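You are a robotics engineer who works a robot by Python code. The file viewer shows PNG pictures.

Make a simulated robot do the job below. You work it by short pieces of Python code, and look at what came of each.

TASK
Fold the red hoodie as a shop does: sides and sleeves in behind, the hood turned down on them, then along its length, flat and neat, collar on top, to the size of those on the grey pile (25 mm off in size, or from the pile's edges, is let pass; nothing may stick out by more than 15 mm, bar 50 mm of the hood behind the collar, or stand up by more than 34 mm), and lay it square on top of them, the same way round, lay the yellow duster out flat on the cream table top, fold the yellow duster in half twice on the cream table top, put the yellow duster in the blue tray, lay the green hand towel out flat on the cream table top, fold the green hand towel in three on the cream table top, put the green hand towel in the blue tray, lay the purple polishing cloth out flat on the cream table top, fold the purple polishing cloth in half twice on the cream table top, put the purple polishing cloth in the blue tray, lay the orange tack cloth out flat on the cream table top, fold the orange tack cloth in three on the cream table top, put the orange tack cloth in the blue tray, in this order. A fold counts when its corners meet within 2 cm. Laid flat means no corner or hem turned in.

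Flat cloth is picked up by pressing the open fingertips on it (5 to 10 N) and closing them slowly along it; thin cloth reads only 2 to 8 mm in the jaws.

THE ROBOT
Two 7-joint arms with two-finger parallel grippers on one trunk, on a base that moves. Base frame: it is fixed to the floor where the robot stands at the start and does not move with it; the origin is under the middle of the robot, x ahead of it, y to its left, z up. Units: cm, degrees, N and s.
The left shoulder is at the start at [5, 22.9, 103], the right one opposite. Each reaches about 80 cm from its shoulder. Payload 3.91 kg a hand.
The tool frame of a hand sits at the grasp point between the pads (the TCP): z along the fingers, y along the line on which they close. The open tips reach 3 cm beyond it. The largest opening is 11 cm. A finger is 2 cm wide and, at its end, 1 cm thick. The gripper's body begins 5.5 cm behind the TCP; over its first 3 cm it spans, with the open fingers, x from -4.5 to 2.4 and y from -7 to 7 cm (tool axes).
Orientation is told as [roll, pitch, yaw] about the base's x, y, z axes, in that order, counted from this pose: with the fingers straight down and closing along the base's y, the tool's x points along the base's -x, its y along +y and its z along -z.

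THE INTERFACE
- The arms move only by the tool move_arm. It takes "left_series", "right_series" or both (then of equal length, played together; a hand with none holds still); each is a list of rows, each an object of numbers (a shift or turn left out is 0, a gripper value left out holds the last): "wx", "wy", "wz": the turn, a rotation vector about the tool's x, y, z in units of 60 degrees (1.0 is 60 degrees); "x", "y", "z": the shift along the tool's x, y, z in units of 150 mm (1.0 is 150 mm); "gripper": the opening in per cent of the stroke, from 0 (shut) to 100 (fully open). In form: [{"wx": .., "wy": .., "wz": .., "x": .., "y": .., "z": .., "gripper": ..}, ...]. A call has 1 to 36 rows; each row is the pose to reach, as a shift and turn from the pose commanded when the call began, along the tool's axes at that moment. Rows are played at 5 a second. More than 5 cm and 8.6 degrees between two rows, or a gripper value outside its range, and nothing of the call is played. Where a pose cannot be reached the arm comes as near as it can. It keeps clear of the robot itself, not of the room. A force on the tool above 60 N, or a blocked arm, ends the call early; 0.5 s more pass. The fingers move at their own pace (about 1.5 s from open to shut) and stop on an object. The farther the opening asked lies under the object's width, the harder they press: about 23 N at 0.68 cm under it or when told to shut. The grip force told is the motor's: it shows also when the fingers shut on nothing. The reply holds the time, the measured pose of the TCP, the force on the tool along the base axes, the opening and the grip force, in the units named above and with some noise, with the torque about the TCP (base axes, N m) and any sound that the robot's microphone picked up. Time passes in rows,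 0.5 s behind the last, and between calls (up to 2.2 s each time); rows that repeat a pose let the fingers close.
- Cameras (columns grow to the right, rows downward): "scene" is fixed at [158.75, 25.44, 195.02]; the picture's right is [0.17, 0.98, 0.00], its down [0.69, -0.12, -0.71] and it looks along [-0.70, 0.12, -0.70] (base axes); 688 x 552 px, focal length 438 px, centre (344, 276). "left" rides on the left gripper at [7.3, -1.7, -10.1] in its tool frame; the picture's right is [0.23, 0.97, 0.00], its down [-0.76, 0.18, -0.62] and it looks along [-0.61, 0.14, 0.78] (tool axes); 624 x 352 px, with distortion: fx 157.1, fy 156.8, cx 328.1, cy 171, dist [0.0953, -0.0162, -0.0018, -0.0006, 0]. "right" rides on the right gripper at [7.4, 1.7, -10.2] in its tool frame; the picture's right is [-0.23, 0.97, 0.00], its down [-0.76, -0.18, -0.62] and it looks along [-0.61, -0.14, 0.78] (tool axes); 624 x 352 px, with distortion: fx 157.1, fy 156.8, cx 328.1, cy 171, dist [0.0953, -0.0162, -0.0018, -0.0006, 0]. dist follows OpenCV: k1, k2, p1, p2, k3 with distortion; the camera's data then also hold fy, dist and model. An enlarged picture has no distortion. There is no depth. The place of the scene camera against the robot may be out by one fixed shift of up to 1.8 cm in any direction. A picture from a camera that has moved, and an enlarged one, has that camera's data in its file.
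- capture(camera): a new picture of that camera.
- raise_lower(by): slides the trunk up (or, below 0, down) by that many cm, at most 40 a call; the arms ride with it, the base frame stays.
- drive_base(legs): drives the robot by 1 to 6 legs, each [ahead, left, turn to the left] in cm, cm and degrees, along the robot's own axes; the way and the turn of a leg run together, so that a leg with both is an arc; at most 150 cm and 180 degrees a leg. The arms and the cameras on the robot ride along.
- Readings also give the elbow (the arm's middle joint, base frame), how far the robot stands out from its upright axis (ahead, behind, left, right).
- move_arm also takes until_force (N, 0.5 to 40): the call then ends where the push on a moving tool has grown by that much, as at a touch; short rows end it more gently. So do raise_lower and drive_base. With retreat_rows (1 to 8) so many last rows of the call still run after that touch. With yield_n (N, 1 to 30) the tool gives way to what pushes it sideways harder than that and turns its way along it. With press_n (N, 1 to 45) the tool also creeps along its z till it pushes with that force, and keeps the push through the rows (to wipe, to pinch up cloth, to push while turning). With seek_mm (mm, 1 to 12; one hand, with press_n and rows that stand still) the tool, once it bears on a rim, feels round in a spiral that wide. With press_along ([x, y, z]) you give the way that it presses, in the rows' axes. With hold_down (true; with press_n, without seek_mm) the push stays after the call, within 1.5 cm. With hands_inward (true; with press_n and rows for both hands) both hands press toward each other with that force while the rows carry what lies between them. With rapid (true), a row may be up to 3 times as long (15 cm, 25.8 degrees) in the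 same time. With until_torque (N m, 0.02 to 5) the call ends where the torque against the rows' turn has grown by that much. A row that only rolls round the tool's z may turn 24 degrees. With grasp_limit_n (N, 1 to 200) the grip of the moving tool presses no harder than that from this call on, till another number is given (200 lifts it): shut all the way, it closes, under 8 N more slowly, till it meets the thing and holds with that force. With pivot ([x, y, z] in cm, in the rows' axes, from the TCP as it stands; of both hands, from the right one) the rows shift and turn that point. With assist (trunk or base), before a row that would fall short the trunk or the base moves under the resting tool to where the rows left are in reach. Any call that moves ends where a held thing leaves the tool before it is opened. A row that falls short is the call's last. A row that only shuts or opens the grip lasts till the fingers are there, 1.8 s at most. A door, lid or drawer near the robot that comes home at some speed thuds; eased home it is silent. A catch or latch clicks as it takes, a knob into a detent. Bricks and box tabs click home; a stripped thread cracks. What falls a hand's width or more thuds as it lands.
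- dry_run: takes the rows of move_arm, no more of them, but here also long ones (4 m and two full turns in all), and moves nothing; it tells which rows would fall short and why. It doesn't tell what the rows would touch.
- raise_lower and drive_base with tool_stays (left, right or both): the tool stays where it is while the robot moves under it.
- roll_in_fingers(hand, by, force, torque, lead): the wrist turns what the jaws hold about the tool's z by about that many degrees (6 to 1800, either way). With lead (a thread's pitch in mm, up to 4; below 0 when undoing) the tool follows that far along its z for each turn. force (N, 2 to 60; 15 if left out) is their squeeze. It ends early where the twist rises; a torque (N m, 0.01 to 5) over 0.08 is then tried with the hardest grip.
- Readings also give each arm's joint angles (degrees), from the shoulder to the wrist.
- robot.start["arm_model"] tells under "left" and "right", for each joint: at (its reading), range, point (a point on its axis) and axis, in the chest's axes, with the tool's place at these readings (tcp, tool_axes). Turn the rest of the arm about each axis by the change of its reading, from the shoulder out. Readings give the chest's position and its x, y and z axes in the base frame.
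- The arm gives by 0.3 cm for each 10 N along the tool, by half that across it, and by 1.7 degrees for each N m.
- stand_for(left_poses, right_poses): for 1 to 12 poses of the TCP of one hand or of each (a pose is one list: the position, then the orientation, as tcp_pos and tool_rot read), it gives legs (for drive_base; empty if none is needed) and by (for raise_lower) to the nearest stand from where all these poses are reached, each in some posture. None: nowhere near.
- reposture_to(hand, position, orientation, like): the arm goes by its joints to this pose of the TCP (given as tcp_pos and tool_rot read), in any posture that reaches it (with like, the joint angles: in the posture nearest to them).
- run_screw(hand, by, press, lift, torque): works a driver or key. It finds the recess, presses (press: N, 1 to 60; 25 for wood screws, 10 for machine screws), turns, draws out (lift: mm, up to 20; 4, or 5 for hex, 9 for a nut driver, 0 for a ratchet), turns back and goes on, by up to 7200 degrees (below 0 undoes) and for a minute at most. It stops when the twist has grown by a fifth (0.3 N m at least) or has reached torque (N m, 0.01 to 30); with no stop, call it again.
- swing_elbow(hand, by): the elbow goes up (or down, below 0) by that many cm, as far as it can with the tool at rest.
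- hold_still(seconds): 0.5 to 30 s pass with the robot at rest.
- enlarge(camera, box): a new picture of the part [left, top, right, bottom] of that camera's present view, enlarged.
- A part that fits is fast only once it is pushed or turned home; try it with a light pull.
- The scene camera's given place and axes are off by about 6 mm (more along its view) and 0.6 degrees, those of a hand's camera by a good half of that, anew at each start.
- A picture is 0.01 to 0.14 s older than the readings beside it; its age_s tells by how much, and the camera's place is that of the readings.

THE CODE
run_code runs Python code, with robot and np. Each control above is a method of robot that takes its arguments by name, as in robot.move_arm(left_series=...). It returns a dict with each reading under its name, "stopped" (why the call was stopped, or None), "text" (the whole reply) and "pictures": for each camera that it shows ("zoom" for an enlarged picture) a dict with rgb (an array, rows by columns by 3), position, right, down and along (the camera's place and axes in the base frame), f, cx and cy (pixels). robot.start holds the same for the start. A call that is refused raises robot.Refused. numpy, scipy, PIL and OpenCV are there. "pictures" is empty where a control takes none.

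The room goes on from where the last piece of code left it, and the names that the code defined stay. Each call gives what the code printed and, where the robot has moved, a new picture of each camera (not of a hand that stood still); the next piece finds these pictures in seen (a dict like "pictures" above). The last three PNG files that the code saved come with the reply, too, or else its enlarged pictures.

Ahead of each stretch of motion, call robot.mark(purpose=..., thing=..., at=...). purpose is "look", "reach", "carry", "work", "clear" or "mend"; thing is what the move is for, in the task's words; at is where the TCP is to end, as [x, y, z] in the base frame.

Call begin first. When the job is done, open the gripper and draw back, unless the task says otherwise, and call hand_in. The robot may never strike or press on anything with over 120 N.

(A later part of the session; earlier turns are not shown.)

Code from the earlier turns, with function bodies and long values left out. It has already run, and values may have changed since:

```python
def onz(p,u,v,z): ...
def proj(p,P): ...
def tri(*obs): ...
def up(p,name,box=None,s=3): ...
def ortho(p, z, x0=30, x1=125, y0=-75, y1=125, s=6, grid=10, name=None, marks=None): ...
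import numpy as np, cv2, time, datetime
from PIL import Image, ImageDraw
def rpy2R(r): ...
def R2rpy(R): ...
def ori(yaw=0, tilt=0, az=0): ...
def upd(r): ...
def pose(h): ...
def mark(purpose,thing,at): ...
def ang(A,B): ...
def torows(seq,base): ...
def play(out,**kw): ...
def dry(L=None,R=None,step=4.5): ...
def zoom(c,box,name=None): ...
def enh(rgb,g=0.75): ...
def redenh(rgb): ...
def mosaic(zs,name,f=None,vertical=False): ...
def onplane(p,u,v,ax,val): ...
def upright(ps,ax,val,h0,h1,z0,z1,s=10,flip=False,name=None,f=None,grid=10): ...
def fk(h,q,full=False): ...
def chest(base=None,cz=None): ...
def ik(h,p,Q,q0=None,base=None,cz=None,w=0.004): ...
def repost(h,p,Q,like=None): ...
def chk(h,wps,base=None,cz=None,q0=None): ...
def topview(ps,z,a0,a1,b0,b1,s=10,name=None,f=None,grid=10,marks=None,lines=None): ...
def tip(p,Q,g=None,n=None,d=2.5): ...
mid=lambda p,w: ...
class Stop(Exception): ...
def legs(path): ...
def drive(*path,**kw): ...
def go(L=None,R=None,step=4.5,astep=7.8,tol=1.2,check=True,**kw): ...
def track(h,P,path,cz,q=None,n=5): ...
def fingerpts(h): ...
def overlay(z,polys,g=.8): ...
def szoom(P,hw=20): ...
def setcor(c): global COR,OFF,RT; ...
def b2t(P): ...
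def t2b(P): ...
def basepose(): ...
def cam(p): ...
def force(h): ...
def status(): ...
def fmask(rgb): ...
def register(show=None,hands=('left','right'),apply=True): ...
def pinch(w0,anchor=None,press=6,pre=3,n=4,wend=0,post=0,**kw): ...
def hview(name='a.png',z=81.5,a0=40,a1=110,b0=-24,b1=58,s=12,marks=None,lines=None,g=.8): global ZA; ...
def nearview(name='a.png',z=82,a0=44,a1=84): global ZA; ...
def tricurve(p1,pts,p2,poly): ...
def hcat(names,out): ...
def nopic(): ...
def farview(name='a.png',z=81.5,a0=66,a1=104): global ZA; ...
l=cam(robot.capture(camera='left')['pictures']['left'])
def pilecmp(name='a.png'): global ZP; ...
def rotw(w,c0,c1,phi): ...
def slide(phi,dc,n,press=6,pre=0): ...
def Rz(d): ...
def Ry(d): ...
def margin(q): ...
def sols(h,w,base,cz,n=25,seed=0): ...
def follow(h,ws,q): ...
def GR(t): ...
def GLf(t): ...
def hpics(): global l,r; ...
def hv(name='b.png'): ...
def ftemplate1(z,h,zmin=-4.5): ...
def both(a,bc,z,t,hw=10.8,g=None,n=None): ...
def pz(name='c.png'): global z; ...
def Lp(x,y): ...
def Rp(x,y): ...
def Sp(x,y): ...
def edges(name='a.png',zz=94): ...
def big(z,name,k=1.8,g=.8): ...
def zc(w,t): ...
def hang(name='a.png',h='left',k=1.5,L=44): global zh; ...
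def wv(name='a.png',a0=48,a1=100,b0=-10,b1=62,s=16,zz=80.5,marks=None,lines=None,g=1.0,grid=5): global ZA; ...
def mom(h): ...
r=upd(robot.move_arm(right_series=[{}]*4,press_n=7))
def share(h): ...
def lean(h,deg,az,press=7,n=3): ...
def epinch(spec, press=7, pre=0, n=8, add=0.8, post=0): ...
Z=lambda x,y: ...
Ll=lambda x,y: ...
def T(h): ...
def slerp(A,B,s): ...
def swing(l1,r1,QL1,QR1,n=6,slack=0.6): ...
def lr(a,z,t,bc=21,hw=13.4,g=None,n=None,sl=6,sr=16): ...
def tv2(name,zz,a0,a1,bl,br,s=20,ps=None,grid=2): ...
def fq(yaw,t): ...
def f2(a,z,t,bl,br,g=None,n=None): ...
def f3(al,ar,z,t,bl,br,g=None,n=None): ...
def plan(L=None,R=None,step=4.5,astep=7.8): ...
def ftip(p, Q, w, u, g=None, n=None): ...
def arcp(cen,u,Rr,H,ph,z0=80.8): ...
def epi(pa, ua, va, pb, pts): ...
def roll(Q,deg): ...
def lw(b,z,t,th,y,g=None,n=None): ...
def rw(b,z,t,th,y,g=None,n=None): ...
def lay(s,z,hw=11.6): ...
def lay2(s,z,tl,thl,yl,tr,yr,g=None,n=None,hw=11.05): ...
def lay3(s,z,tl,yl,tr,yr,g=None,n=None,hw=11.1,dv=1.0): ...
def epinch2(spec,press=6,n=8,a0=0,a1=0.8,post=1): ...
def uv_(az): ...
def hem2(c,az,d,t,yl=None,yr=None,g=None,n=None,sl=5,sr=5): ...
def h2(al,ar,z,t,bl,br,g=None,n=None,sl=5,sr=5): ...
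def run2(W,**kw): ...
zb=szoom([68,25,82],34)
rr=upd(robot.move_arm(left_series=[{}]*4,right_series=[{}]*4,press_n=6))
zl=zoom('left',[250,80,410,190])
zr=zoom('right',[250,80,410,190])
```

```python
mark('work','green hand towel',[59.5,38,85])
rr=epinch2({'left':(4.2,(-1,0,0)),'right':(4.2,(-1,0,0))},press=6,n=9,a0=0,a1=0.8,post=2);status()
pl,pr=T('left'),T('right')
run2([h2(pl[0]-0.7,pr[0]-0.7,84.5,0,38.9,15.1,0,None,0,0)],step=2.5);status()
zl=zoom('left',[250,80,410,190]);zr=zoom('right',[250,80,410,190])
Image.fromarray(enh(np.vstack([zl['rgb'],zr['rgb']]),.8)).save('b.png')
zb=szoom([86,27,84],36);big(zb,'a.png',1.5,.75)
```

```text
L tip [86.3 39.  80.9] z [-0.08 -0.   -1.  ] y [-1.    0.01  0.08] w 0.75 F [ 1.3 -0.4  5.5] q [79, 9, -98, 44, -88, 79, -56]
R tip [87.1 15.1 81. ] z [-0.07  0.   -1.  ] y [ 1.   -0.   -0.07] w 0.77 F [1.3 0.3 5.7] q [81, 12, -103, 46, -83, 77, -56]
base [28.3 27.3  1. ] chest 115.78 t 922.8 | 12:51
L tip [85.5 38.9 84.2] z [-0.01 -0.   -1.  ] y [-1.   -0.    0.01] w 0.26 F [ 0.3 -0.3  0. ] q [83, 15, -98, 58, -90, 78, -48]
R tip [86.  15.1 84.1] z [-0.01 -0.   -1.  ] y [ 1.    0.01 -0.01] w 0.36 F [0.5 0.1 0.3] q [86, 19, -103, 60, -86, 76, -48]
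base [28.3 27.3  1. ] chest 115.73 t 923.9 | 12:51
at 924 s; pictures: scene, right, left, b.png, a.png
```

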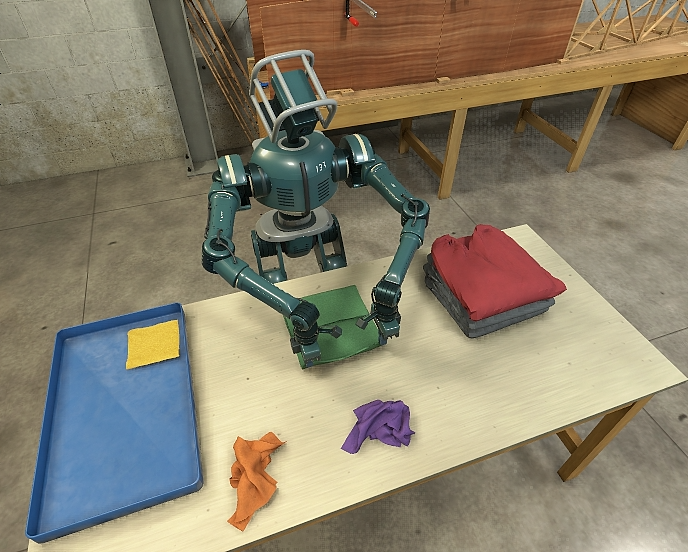

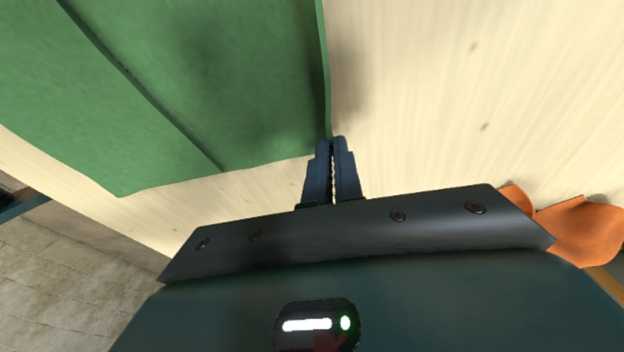

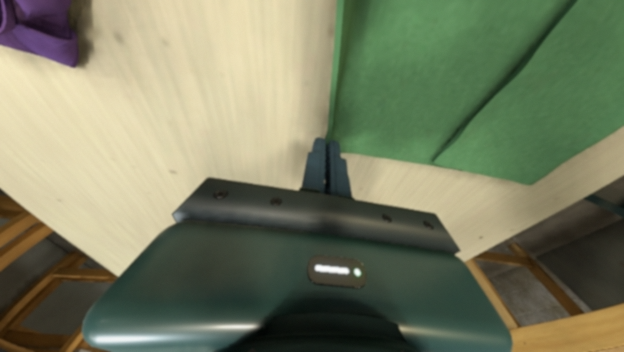

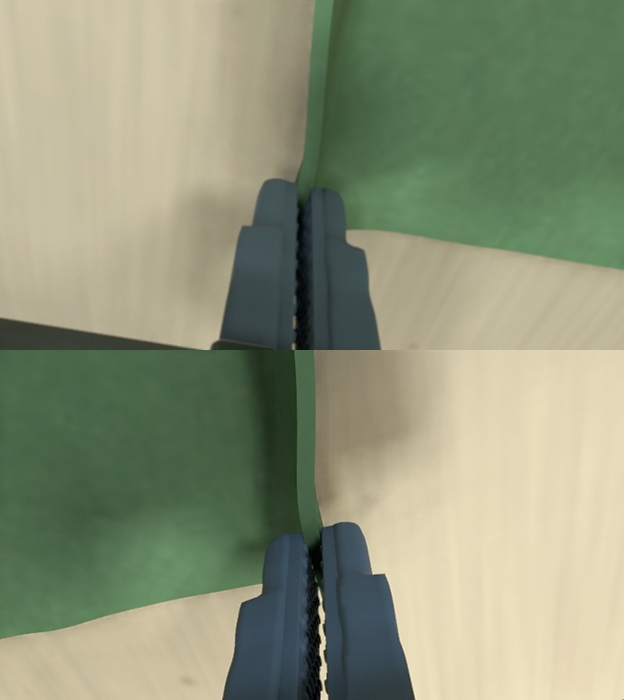

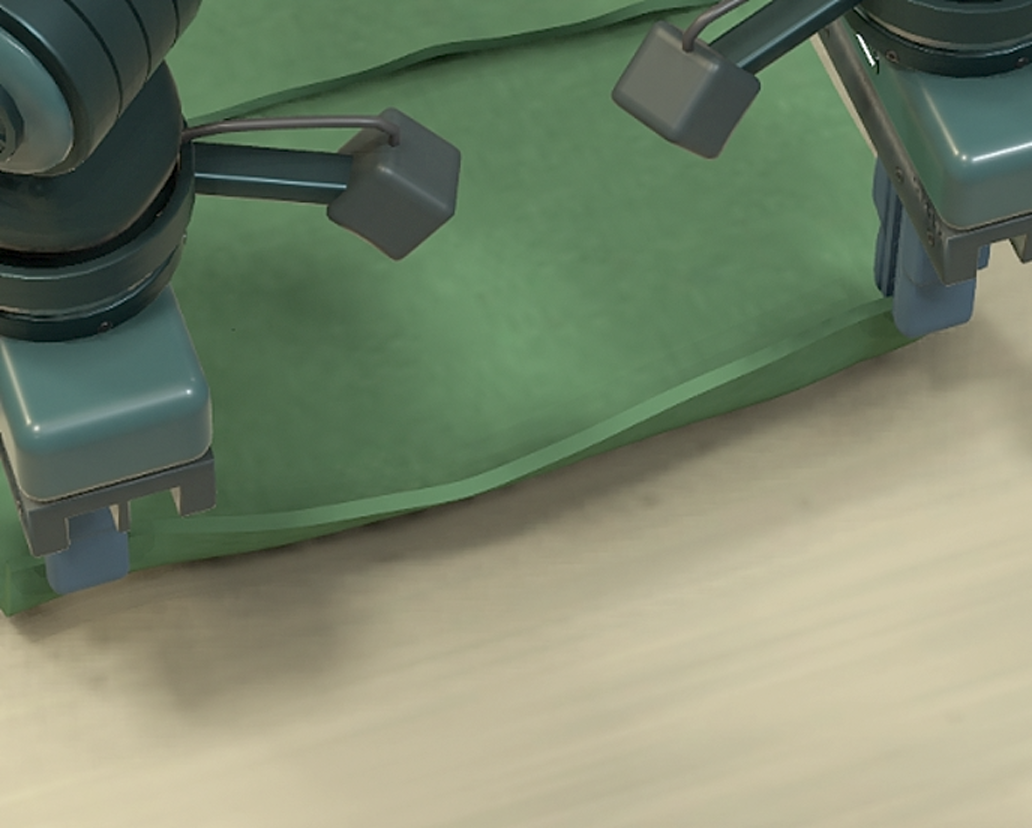

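```python
import inspect
status()
```

```text
L tip [85.5 38.9 84.2] z [-0.01 -0.   -1.  ] y [-1.   -0.    0.01] w 0.26 F [ 0.3 -0.3  0. ] q [83, 15, -98, 58, -90, 78, -48]
R tip [86.  15.1 84.1] z [-0.01 -0.   -1.  ] y [ 1.    0.01 -0.01] w 0.36 F [0.5 0.1 0.3] q [86, 19, -103, 60, -86, 76, -48]
base [28.3 27.3  1. ] chest 115.73 t 923.9 | 12:52
at 924 s; pictures: none, as the robot has not moved
```

```python
hpics()
z=szoom([75,26,82],42);big(z,'a.png',1.5,1.0)
wv('b.png',48,100,0,52,s=18,zz=80.6)
Image.fromarray(np.vstack([cv2.resize(l['rgb'],None,fx=1.6,fy=1.6),cv2.resize(r['rgb'],None,fx=1.6,fy=1.6)])).save('c.png')
```

```text
at 924 s; pictures: a.png, b.png, c.png
```

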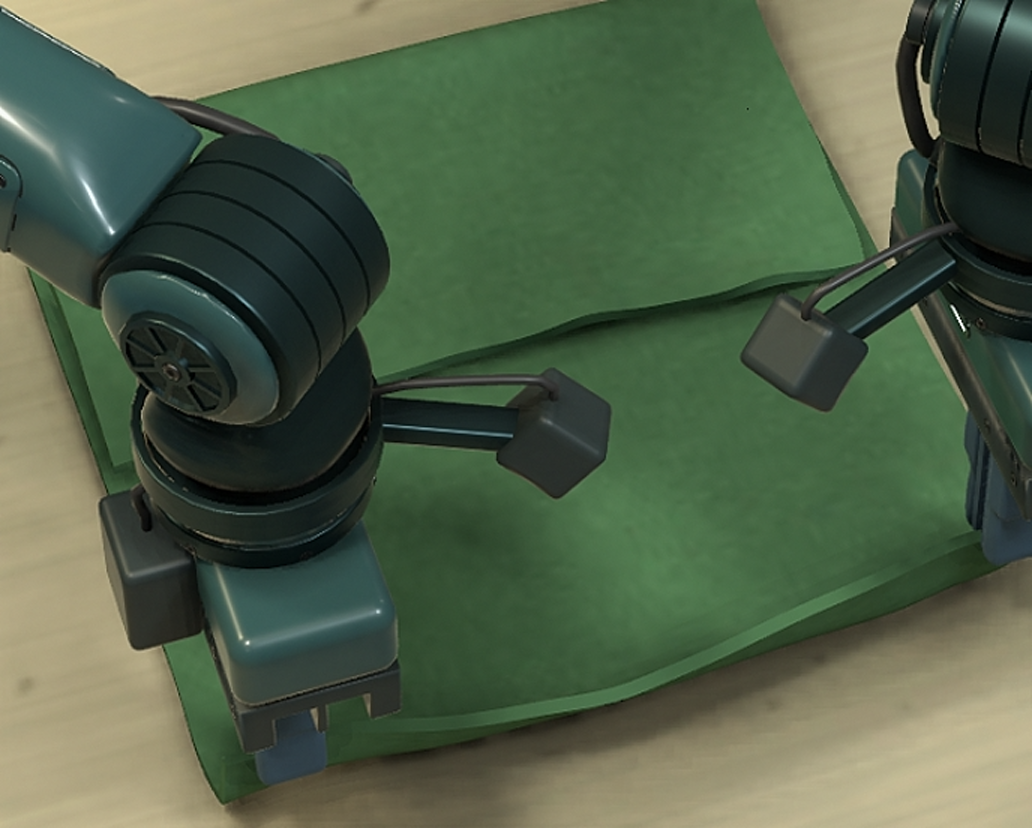

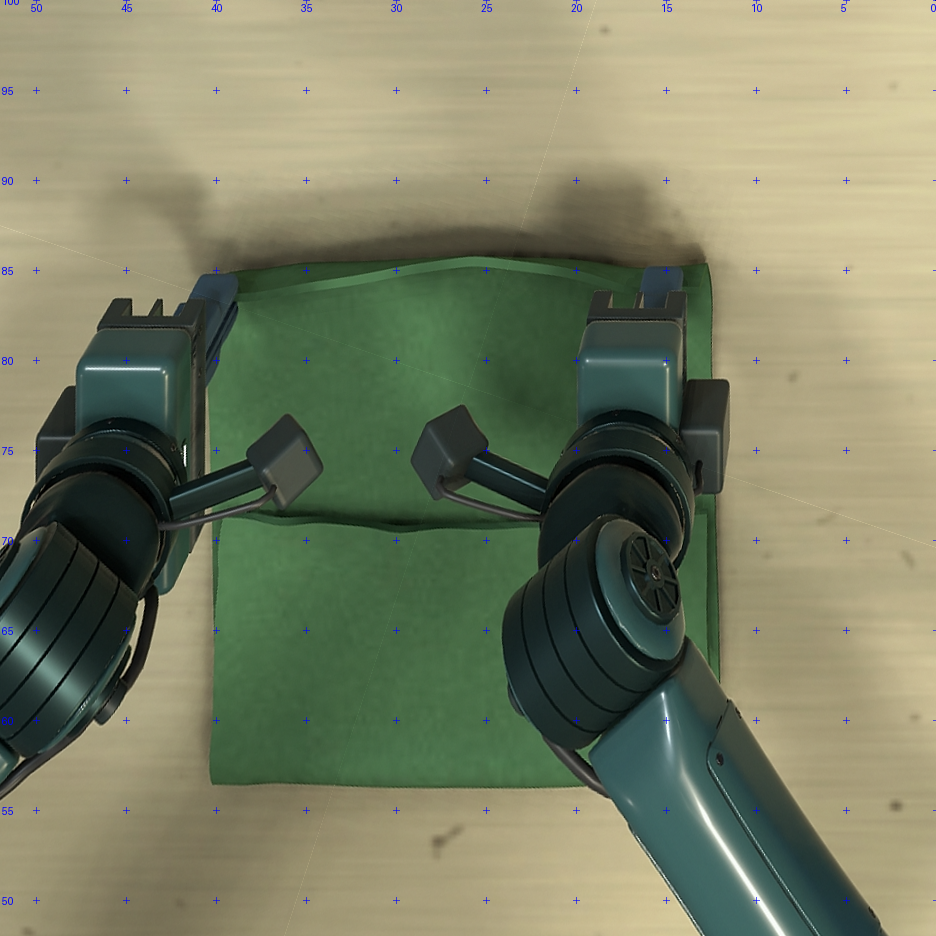

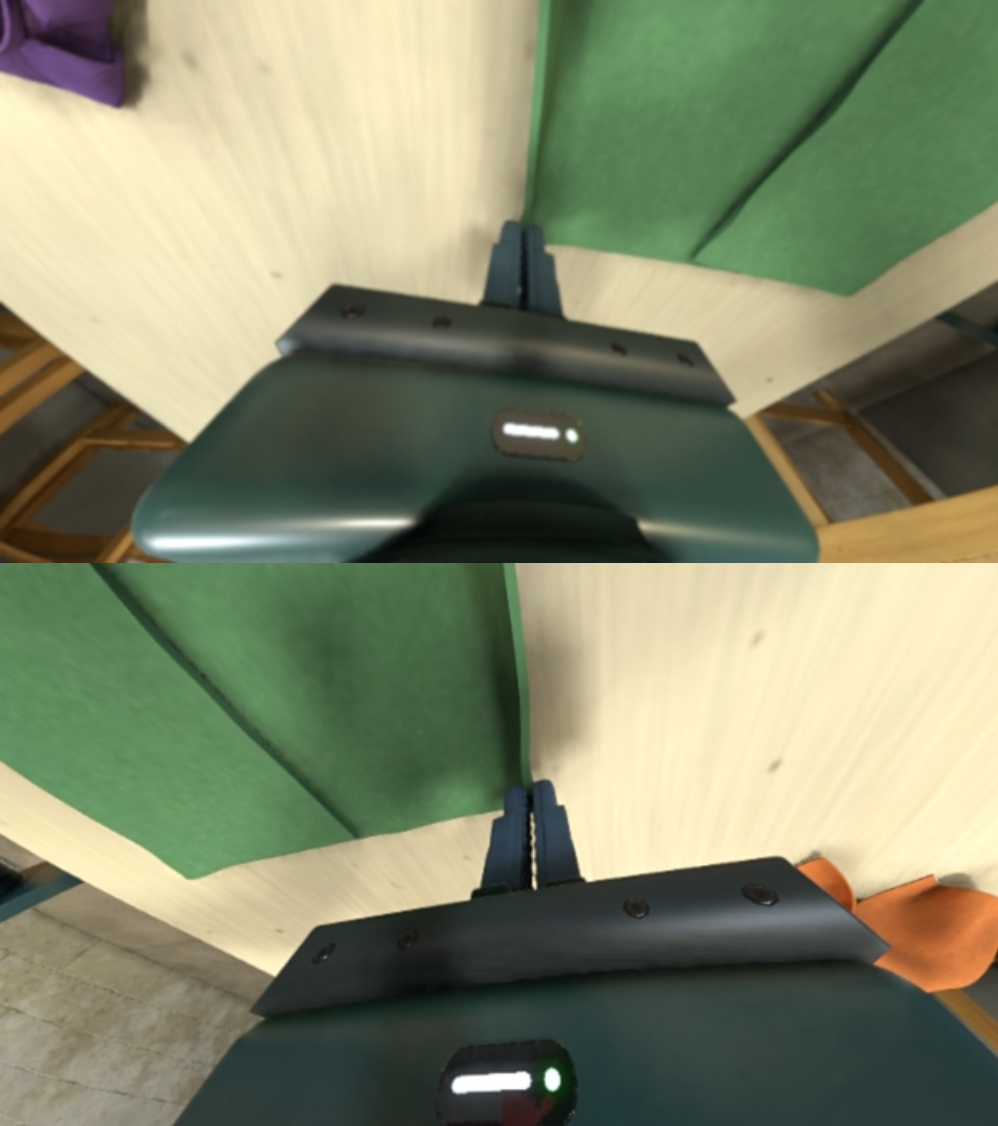

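```python
def arcW(tmax,endz=86):
    W=[]
    for ph,t in [(35,-8),(55,-5),(75,0),(95,4),(115,tmax*0.55),(135,tmax*0.8),(155,tmax)]:
        a=72.6+14.2*np.cos(np.radians(ph));z=81.2+12.6*np.sin(np.radians(ph))
        s=min(1,ph/150)
        W.append(h2(a,a+0.3*(1-s),z,t,38.9-0.2*s,15.1-0.2*s,sl=5*s,sr=5*s))
    return W
for tm in (14,20,26):
    W=arcW(tm)+[h2(58.3,58.3,82.6,tm,38.7,14.9)]
    print(tm,dry(L=[w[0] for w in W],R=[w[1] for w in W])['text'])
    chk('left',[W[-1][0]]);chk('right',[W[-1][1]])
```

```text
dry 14 rows: every row is in reach
14 every row is in reach
l [58. 39. 85.] [  67   43  -99  138 -134   83    7] err 0.0 elbow [ 55.  70. 106.]
r [58. 15. 85.] [  71   47 -103  141 -135   80    9] err 0.0 elbow [ 55. -17. 108.]
dry 14 rows: every row is in reach
20 every row is in reach
l [57. 39. 85.] [  64   43 -100  141 -144   86    9] err 0.0 elbow [ 54.  70. 105.]
r [57. 15. 85.] [  67   46 -104  141 -144   83   11] err 1.0 elbow [ 55. -16. 106.]
dry 14 rows: right hand would fall short: row 12, 13, 14 (row 12: joint 4 at its end (1 is at the shoulder); short by 0.5 cm and 1.0 degrees; the last pose is in reach with the trunk moved by 5.0 cm; with assist the robot looks for a place from which the rows are in reach)
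26 right hand would fall short: row 12, 13, 14 (row 12: joint 4 at its end (1 is at the shoulder); short by 0.5 cm and 1.0 degrees; the last pose is in reach with the trunk moved by 5.0 cm; with assist the robot looks for a place from which the rows are in reach)
l [57. 39. 85.] [  61   41 -102  141 -154   89   11] err 0.9 elbow [ 54.  70. 103.]
r [57. 15. 85.] [  64   44 -105  141 -154   86   13] err 1.9 elbow [ 55. -15. 105.]
at 924 s; pictures: scene
```

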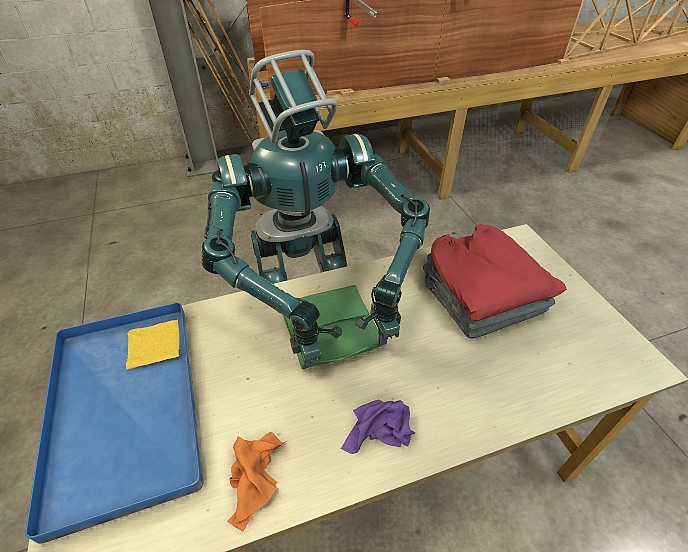

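```python
mark('work','green hand towel',[58.3,27,84.5])
W=arcW(16)
run2(W,step=3.2)
status();hpics()
print(T('left'),T('right'))
tv2('a.png',80.9,50,80,(30,48),(6,24),s=26)
wv('b.png',48,100,0,52,s=18,zz=80.9)
```

```text
L tip [59.5 38.6 86.4] z [ 0.28 -0.09 -0.96] y [-0.96  0.   -0.28] w 0.26 F [-0.2 -0.9  0.8] q [84, 41, -107, 140, -127, 78, 12]
R tip [59.7 14.9 86.3] z [ 0.27  0.09 -0.96] y [ 0.96 -0.01  0.27] w 0.36 F [-0.9  0.2  0.2] q [88, 46, -112, 142, -127, 75, 13]
base [28.3 27.3  1. ] chest 115.88 t 927.3 | 12:53
[59.47906215 38.62534338 86.37803976] [59.66138914 14.88036471 86.30599049]
at 927 s; pictures: scene, right, left, a.png, b.png
```

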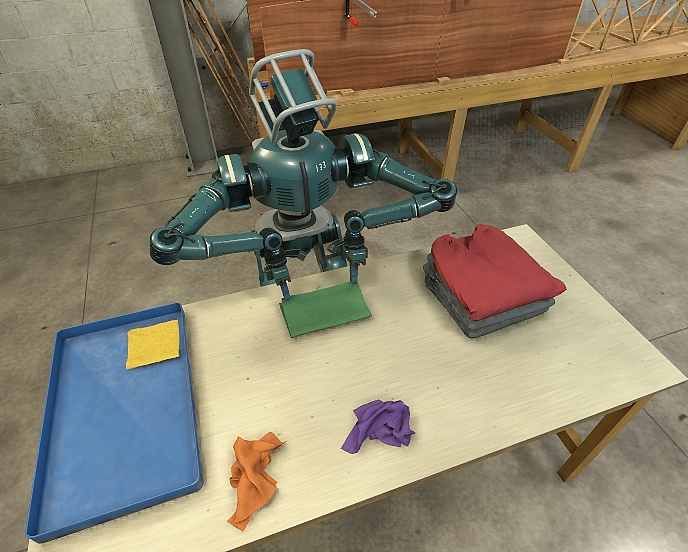

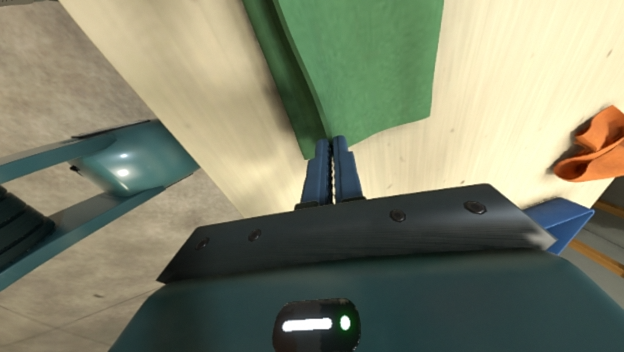

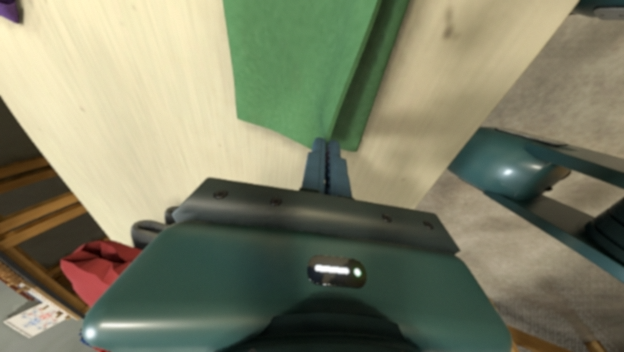

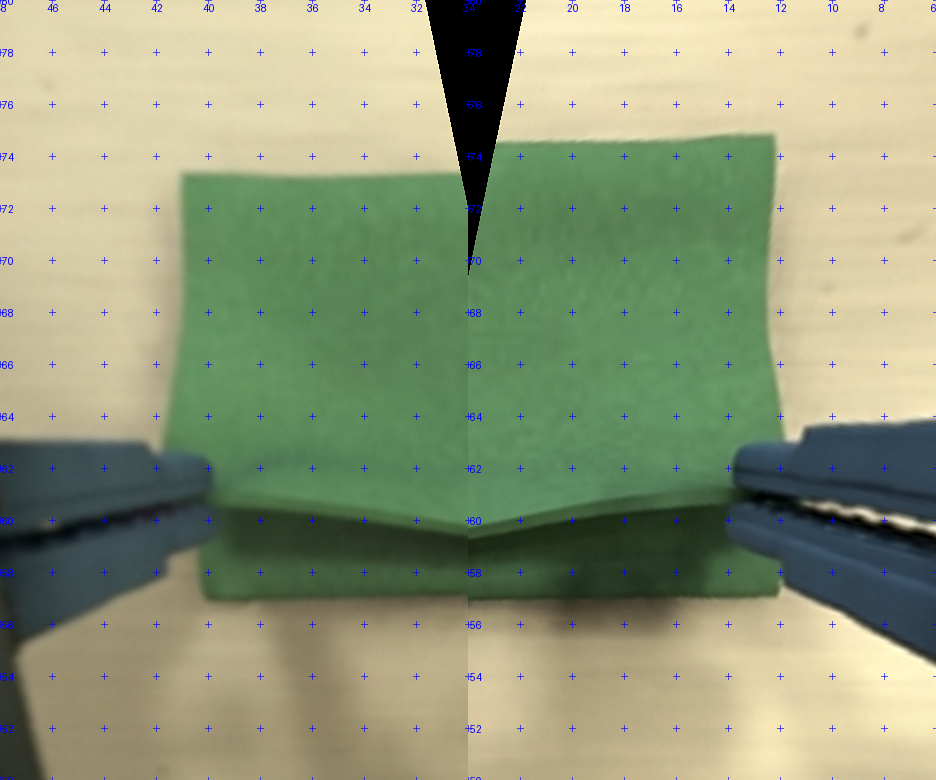

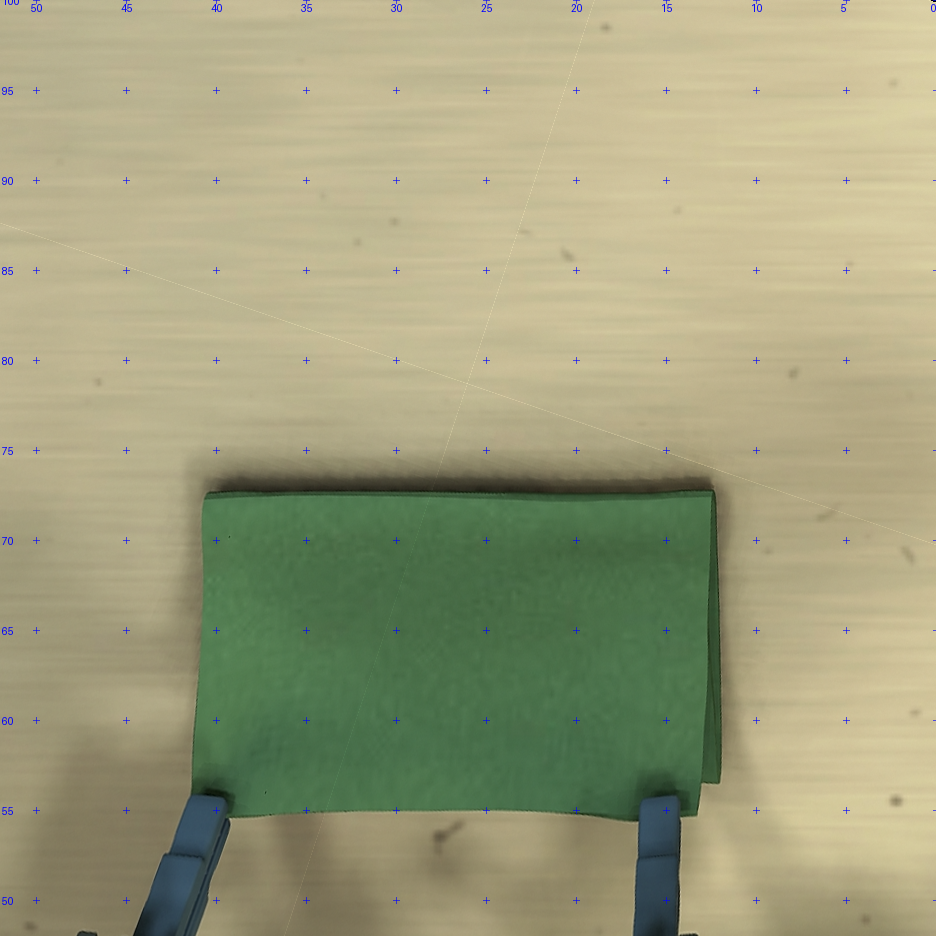

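```python
W=[h2(58.8,58.9,84.3,16,38.6,14.8),h2(58.4,58.5,82.7,16,38.6,14.8)]
W2=[h2(58.3,58.4,82.7,15,38.6,14.8,g=1.8,n=2),h2(57.0,57.1,82.3,9,38.6,14.8,g=1.8,n=2),h2(55.6,55.7,82.1,4,38.6,14.8,g=1.8,n=2),h2(54,54.1,82.2,0,38.6,14.8,g=1.8,n=2),h2(54,54,87,-4,38.8,14.6,g=2.5),h2(60,60,94,-4,40,14,g=4)]
print(dry(L=[w[0] for w in W+W2],R=[w[1] for w in W+W2])['text'])
run2(W,step=2)
status();hpics()
tv2('a.png',81.3,50,80,(30,48),(6,24),s=26)
wv('b.png',50,82,8,46,s=24,zz=81.3)
```

```text
dry 15 rows: every row is in reach
every row is in reach
L tip [58.5 38.6 82.7] z [ 0.28 -0.09 -0.96] y [-0.96  0.   -0.28] w 0.26 F [ 0.  -0.5  0.8] q [78, 40, -111, 138, -135, 77, 14]
R tip [58.7 14.8 82.9] z [ 0.27  0.09 -0.96] y [ 0.96 -0.    0.27] w 0.36 F [0.4 0.2 0.7] q [82, 45, -115, 140, -136, 74, 15]
base [28.3 27.3  1. ] chest 115.88 t 928.2 | 12:53
at 928 s; pictures: scene, right, left, a.png, b.png
```

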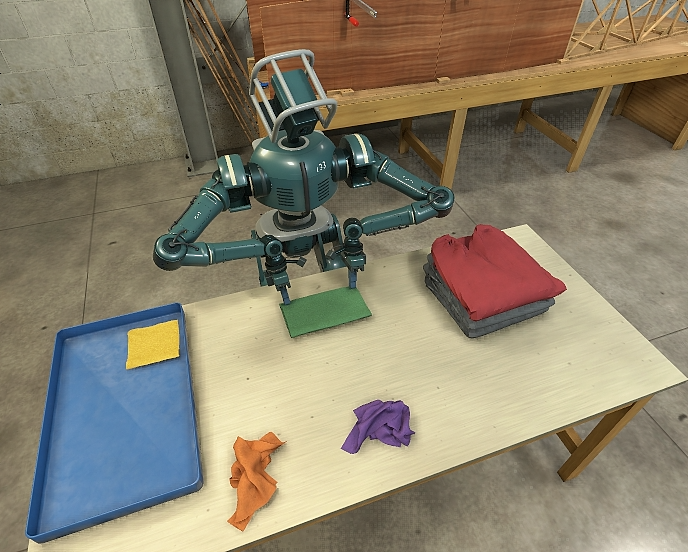

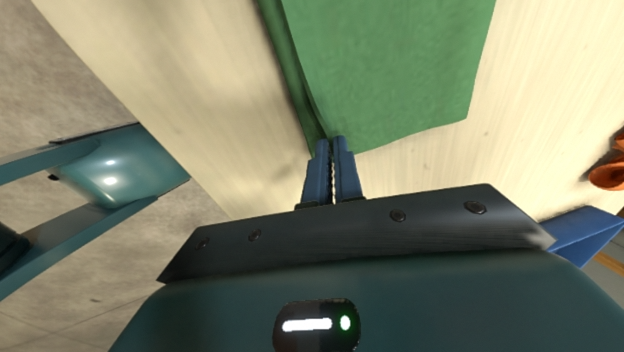

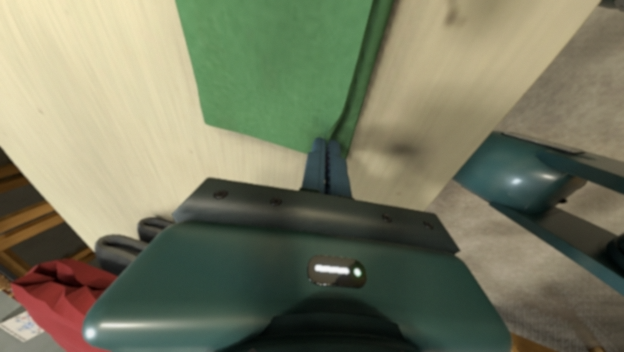

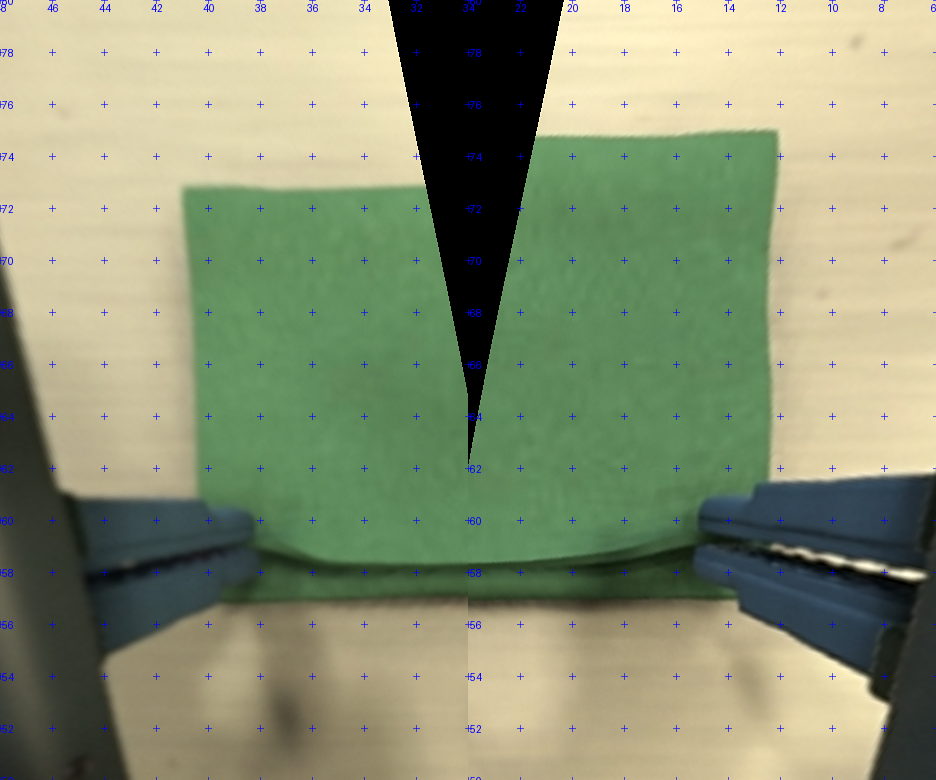

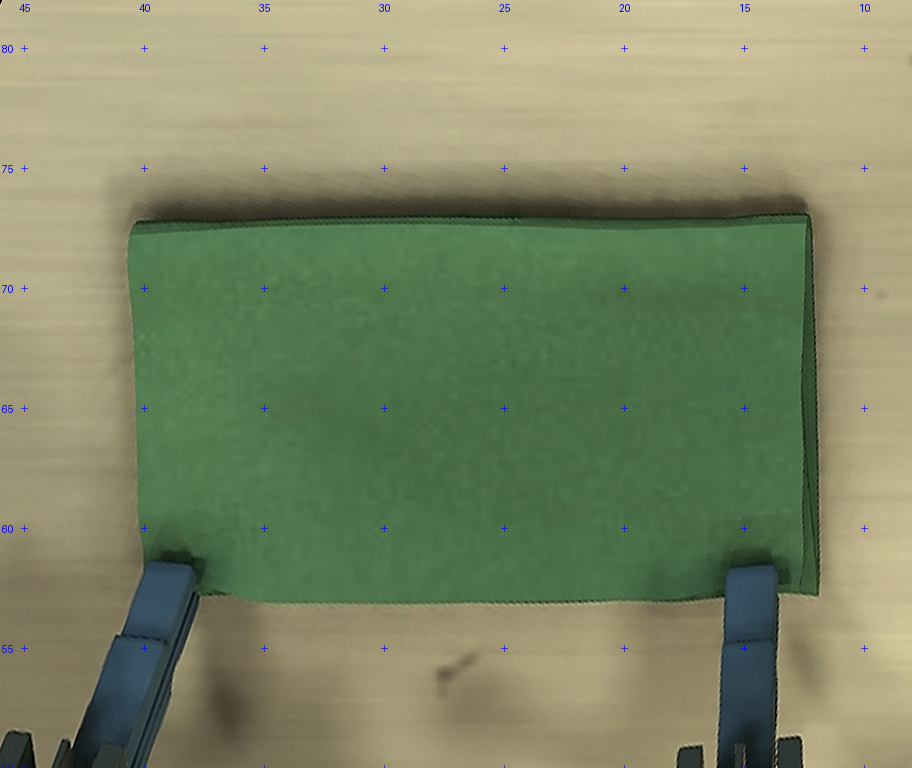

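```python
W=[h2(57.9,58.0,82.6,16,38.6,14.7,n=1)]
run2(W,step=2)
mark('clear','green hand towel',[60,27,96])
W2=[h2(57.8,57.9,82.6,15,38.6,14.7,g=1.8,n=2),h2(56.6,56.7,82.3,9,38.6,14.7,g=1.8,n=2),h2(55.3,55.4,82.1,4,38.6,14.7,g=1.8,n=2),h2(54,54.1,82.3,0,38.6,14.7,g=1.8,n=1),h2(54,54,87,-4,38.8,14.6,g=2.5),h2(59,59,93,-4,40,14,g=4)]
run2(W2,step=3.5)
status();hpics()
tv2('a.png',81.3,50,80,(30,48),(6,24),s=26)
wv('b.png',50,82,8,46,s=24,zz=81.3)
```

```text
L tip [58.9 40.  93.2] z [-0.07 -0.09 -0.99] y [-1.    0.    0.07] w 3.97 F [-0.8  0.4 -0.4] q [93, 45, -95, 130, -86, 82, -6]
R tip [58.8 14.1 93. ] z [-0.07  0.08 -0.99] y [ 1.    0.   -0.07] w 4.01 F [-0.3 -0.8 -0.9] q [99, 49, -102, 133, -85, 78, -6]
base [28.3 27.3  1. ] chest 115.62 t 931.6 | 12:54
at 932 s; pictures: scene, right, left, a.png, b.png
```

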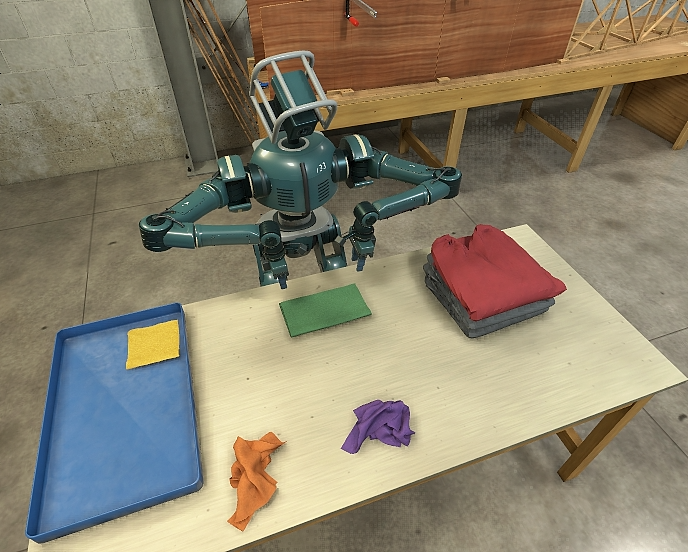

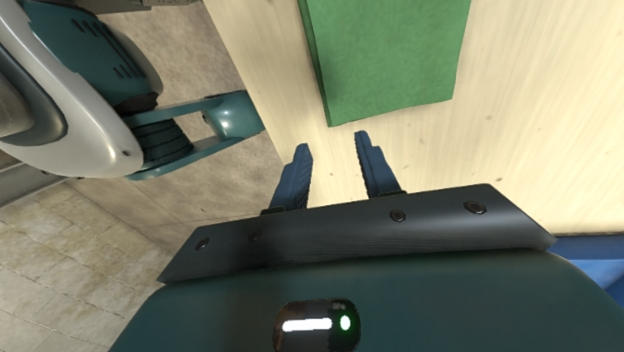

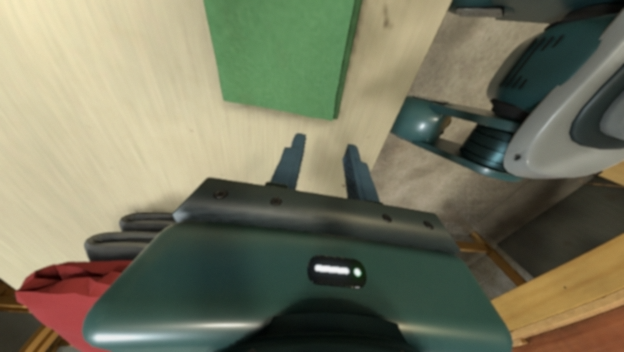

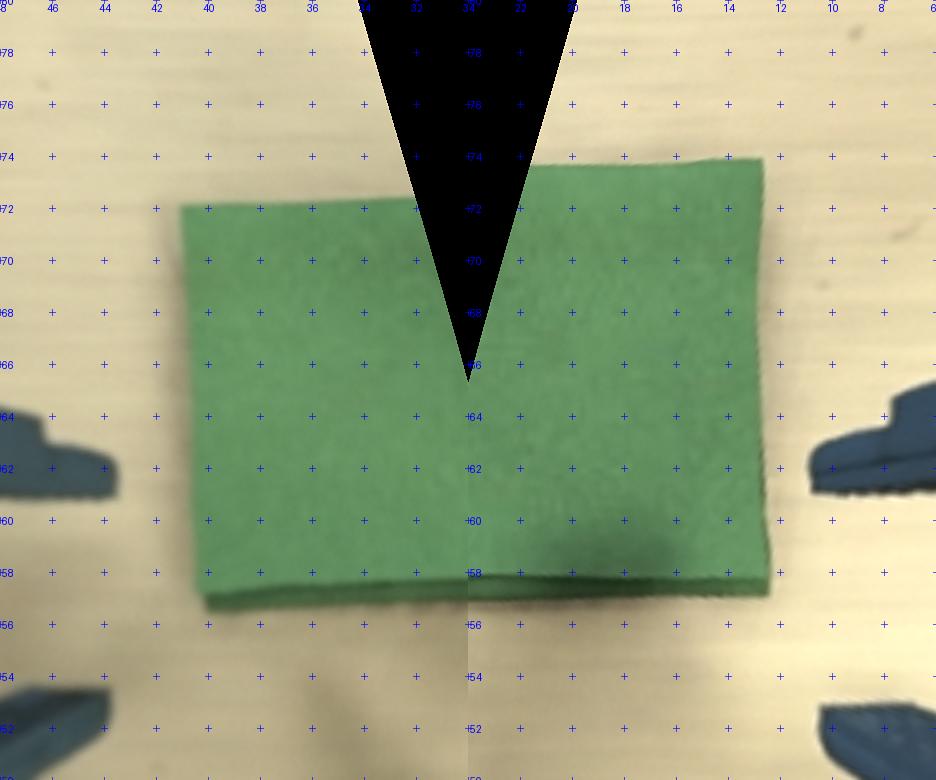

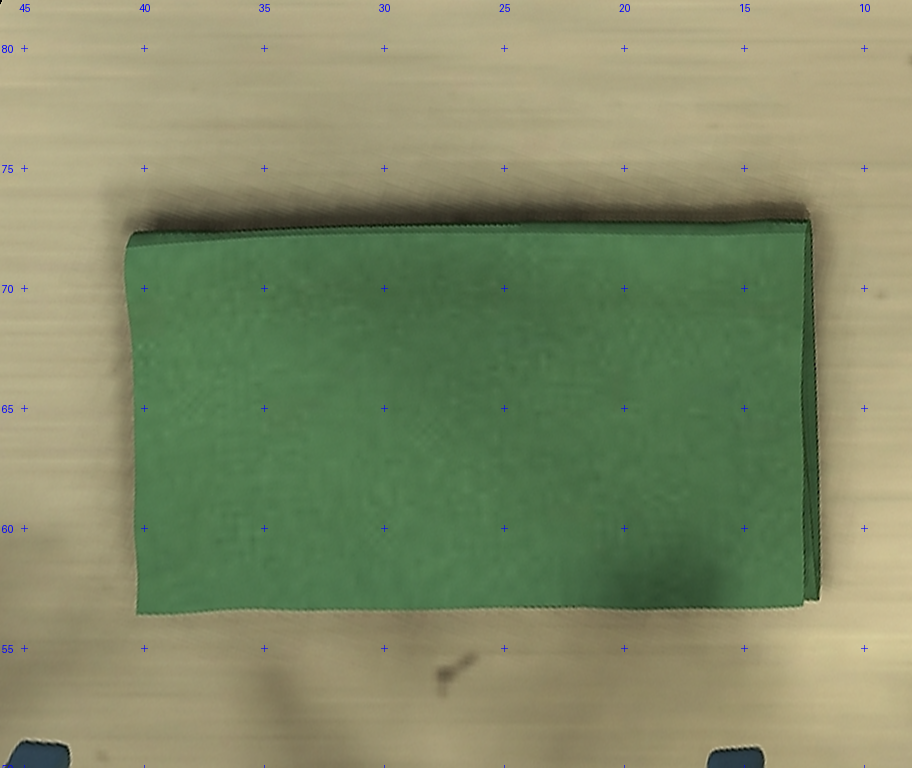

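```python
z1=szoom([70,13,81],12);z2=szoom([60,13,81],12);z3=szoom([70,40,81],12);z4=szoom([60,40,81],12)
Image.fromarray(np.vstack([np.hstack([enh(z1['rgb'],0.7),enh(z2['rgb'],0.7)]),np.hstack([enh(z3['rgb'],0.7),enh(z4['rgb'],0.7)])])).save('a.png')
zl=zoom('left',[190,0,390,130]);zr=zoom('right',[280,0,480,130])
Image.fromarray(np.vstack([cv2.resize(enh(zl['rgb'],.8),None,fx=1.5,fy=1.5),cv2.resize(enh(zr['rgb'],.8),None,fx=1.5,fy=1.5)])).save('b.png')
wv('c.png',46,128,-62,45,s=9,zz=80.6)
```

```text
at 932 s; pictures: a.png, b.png, c.png
```

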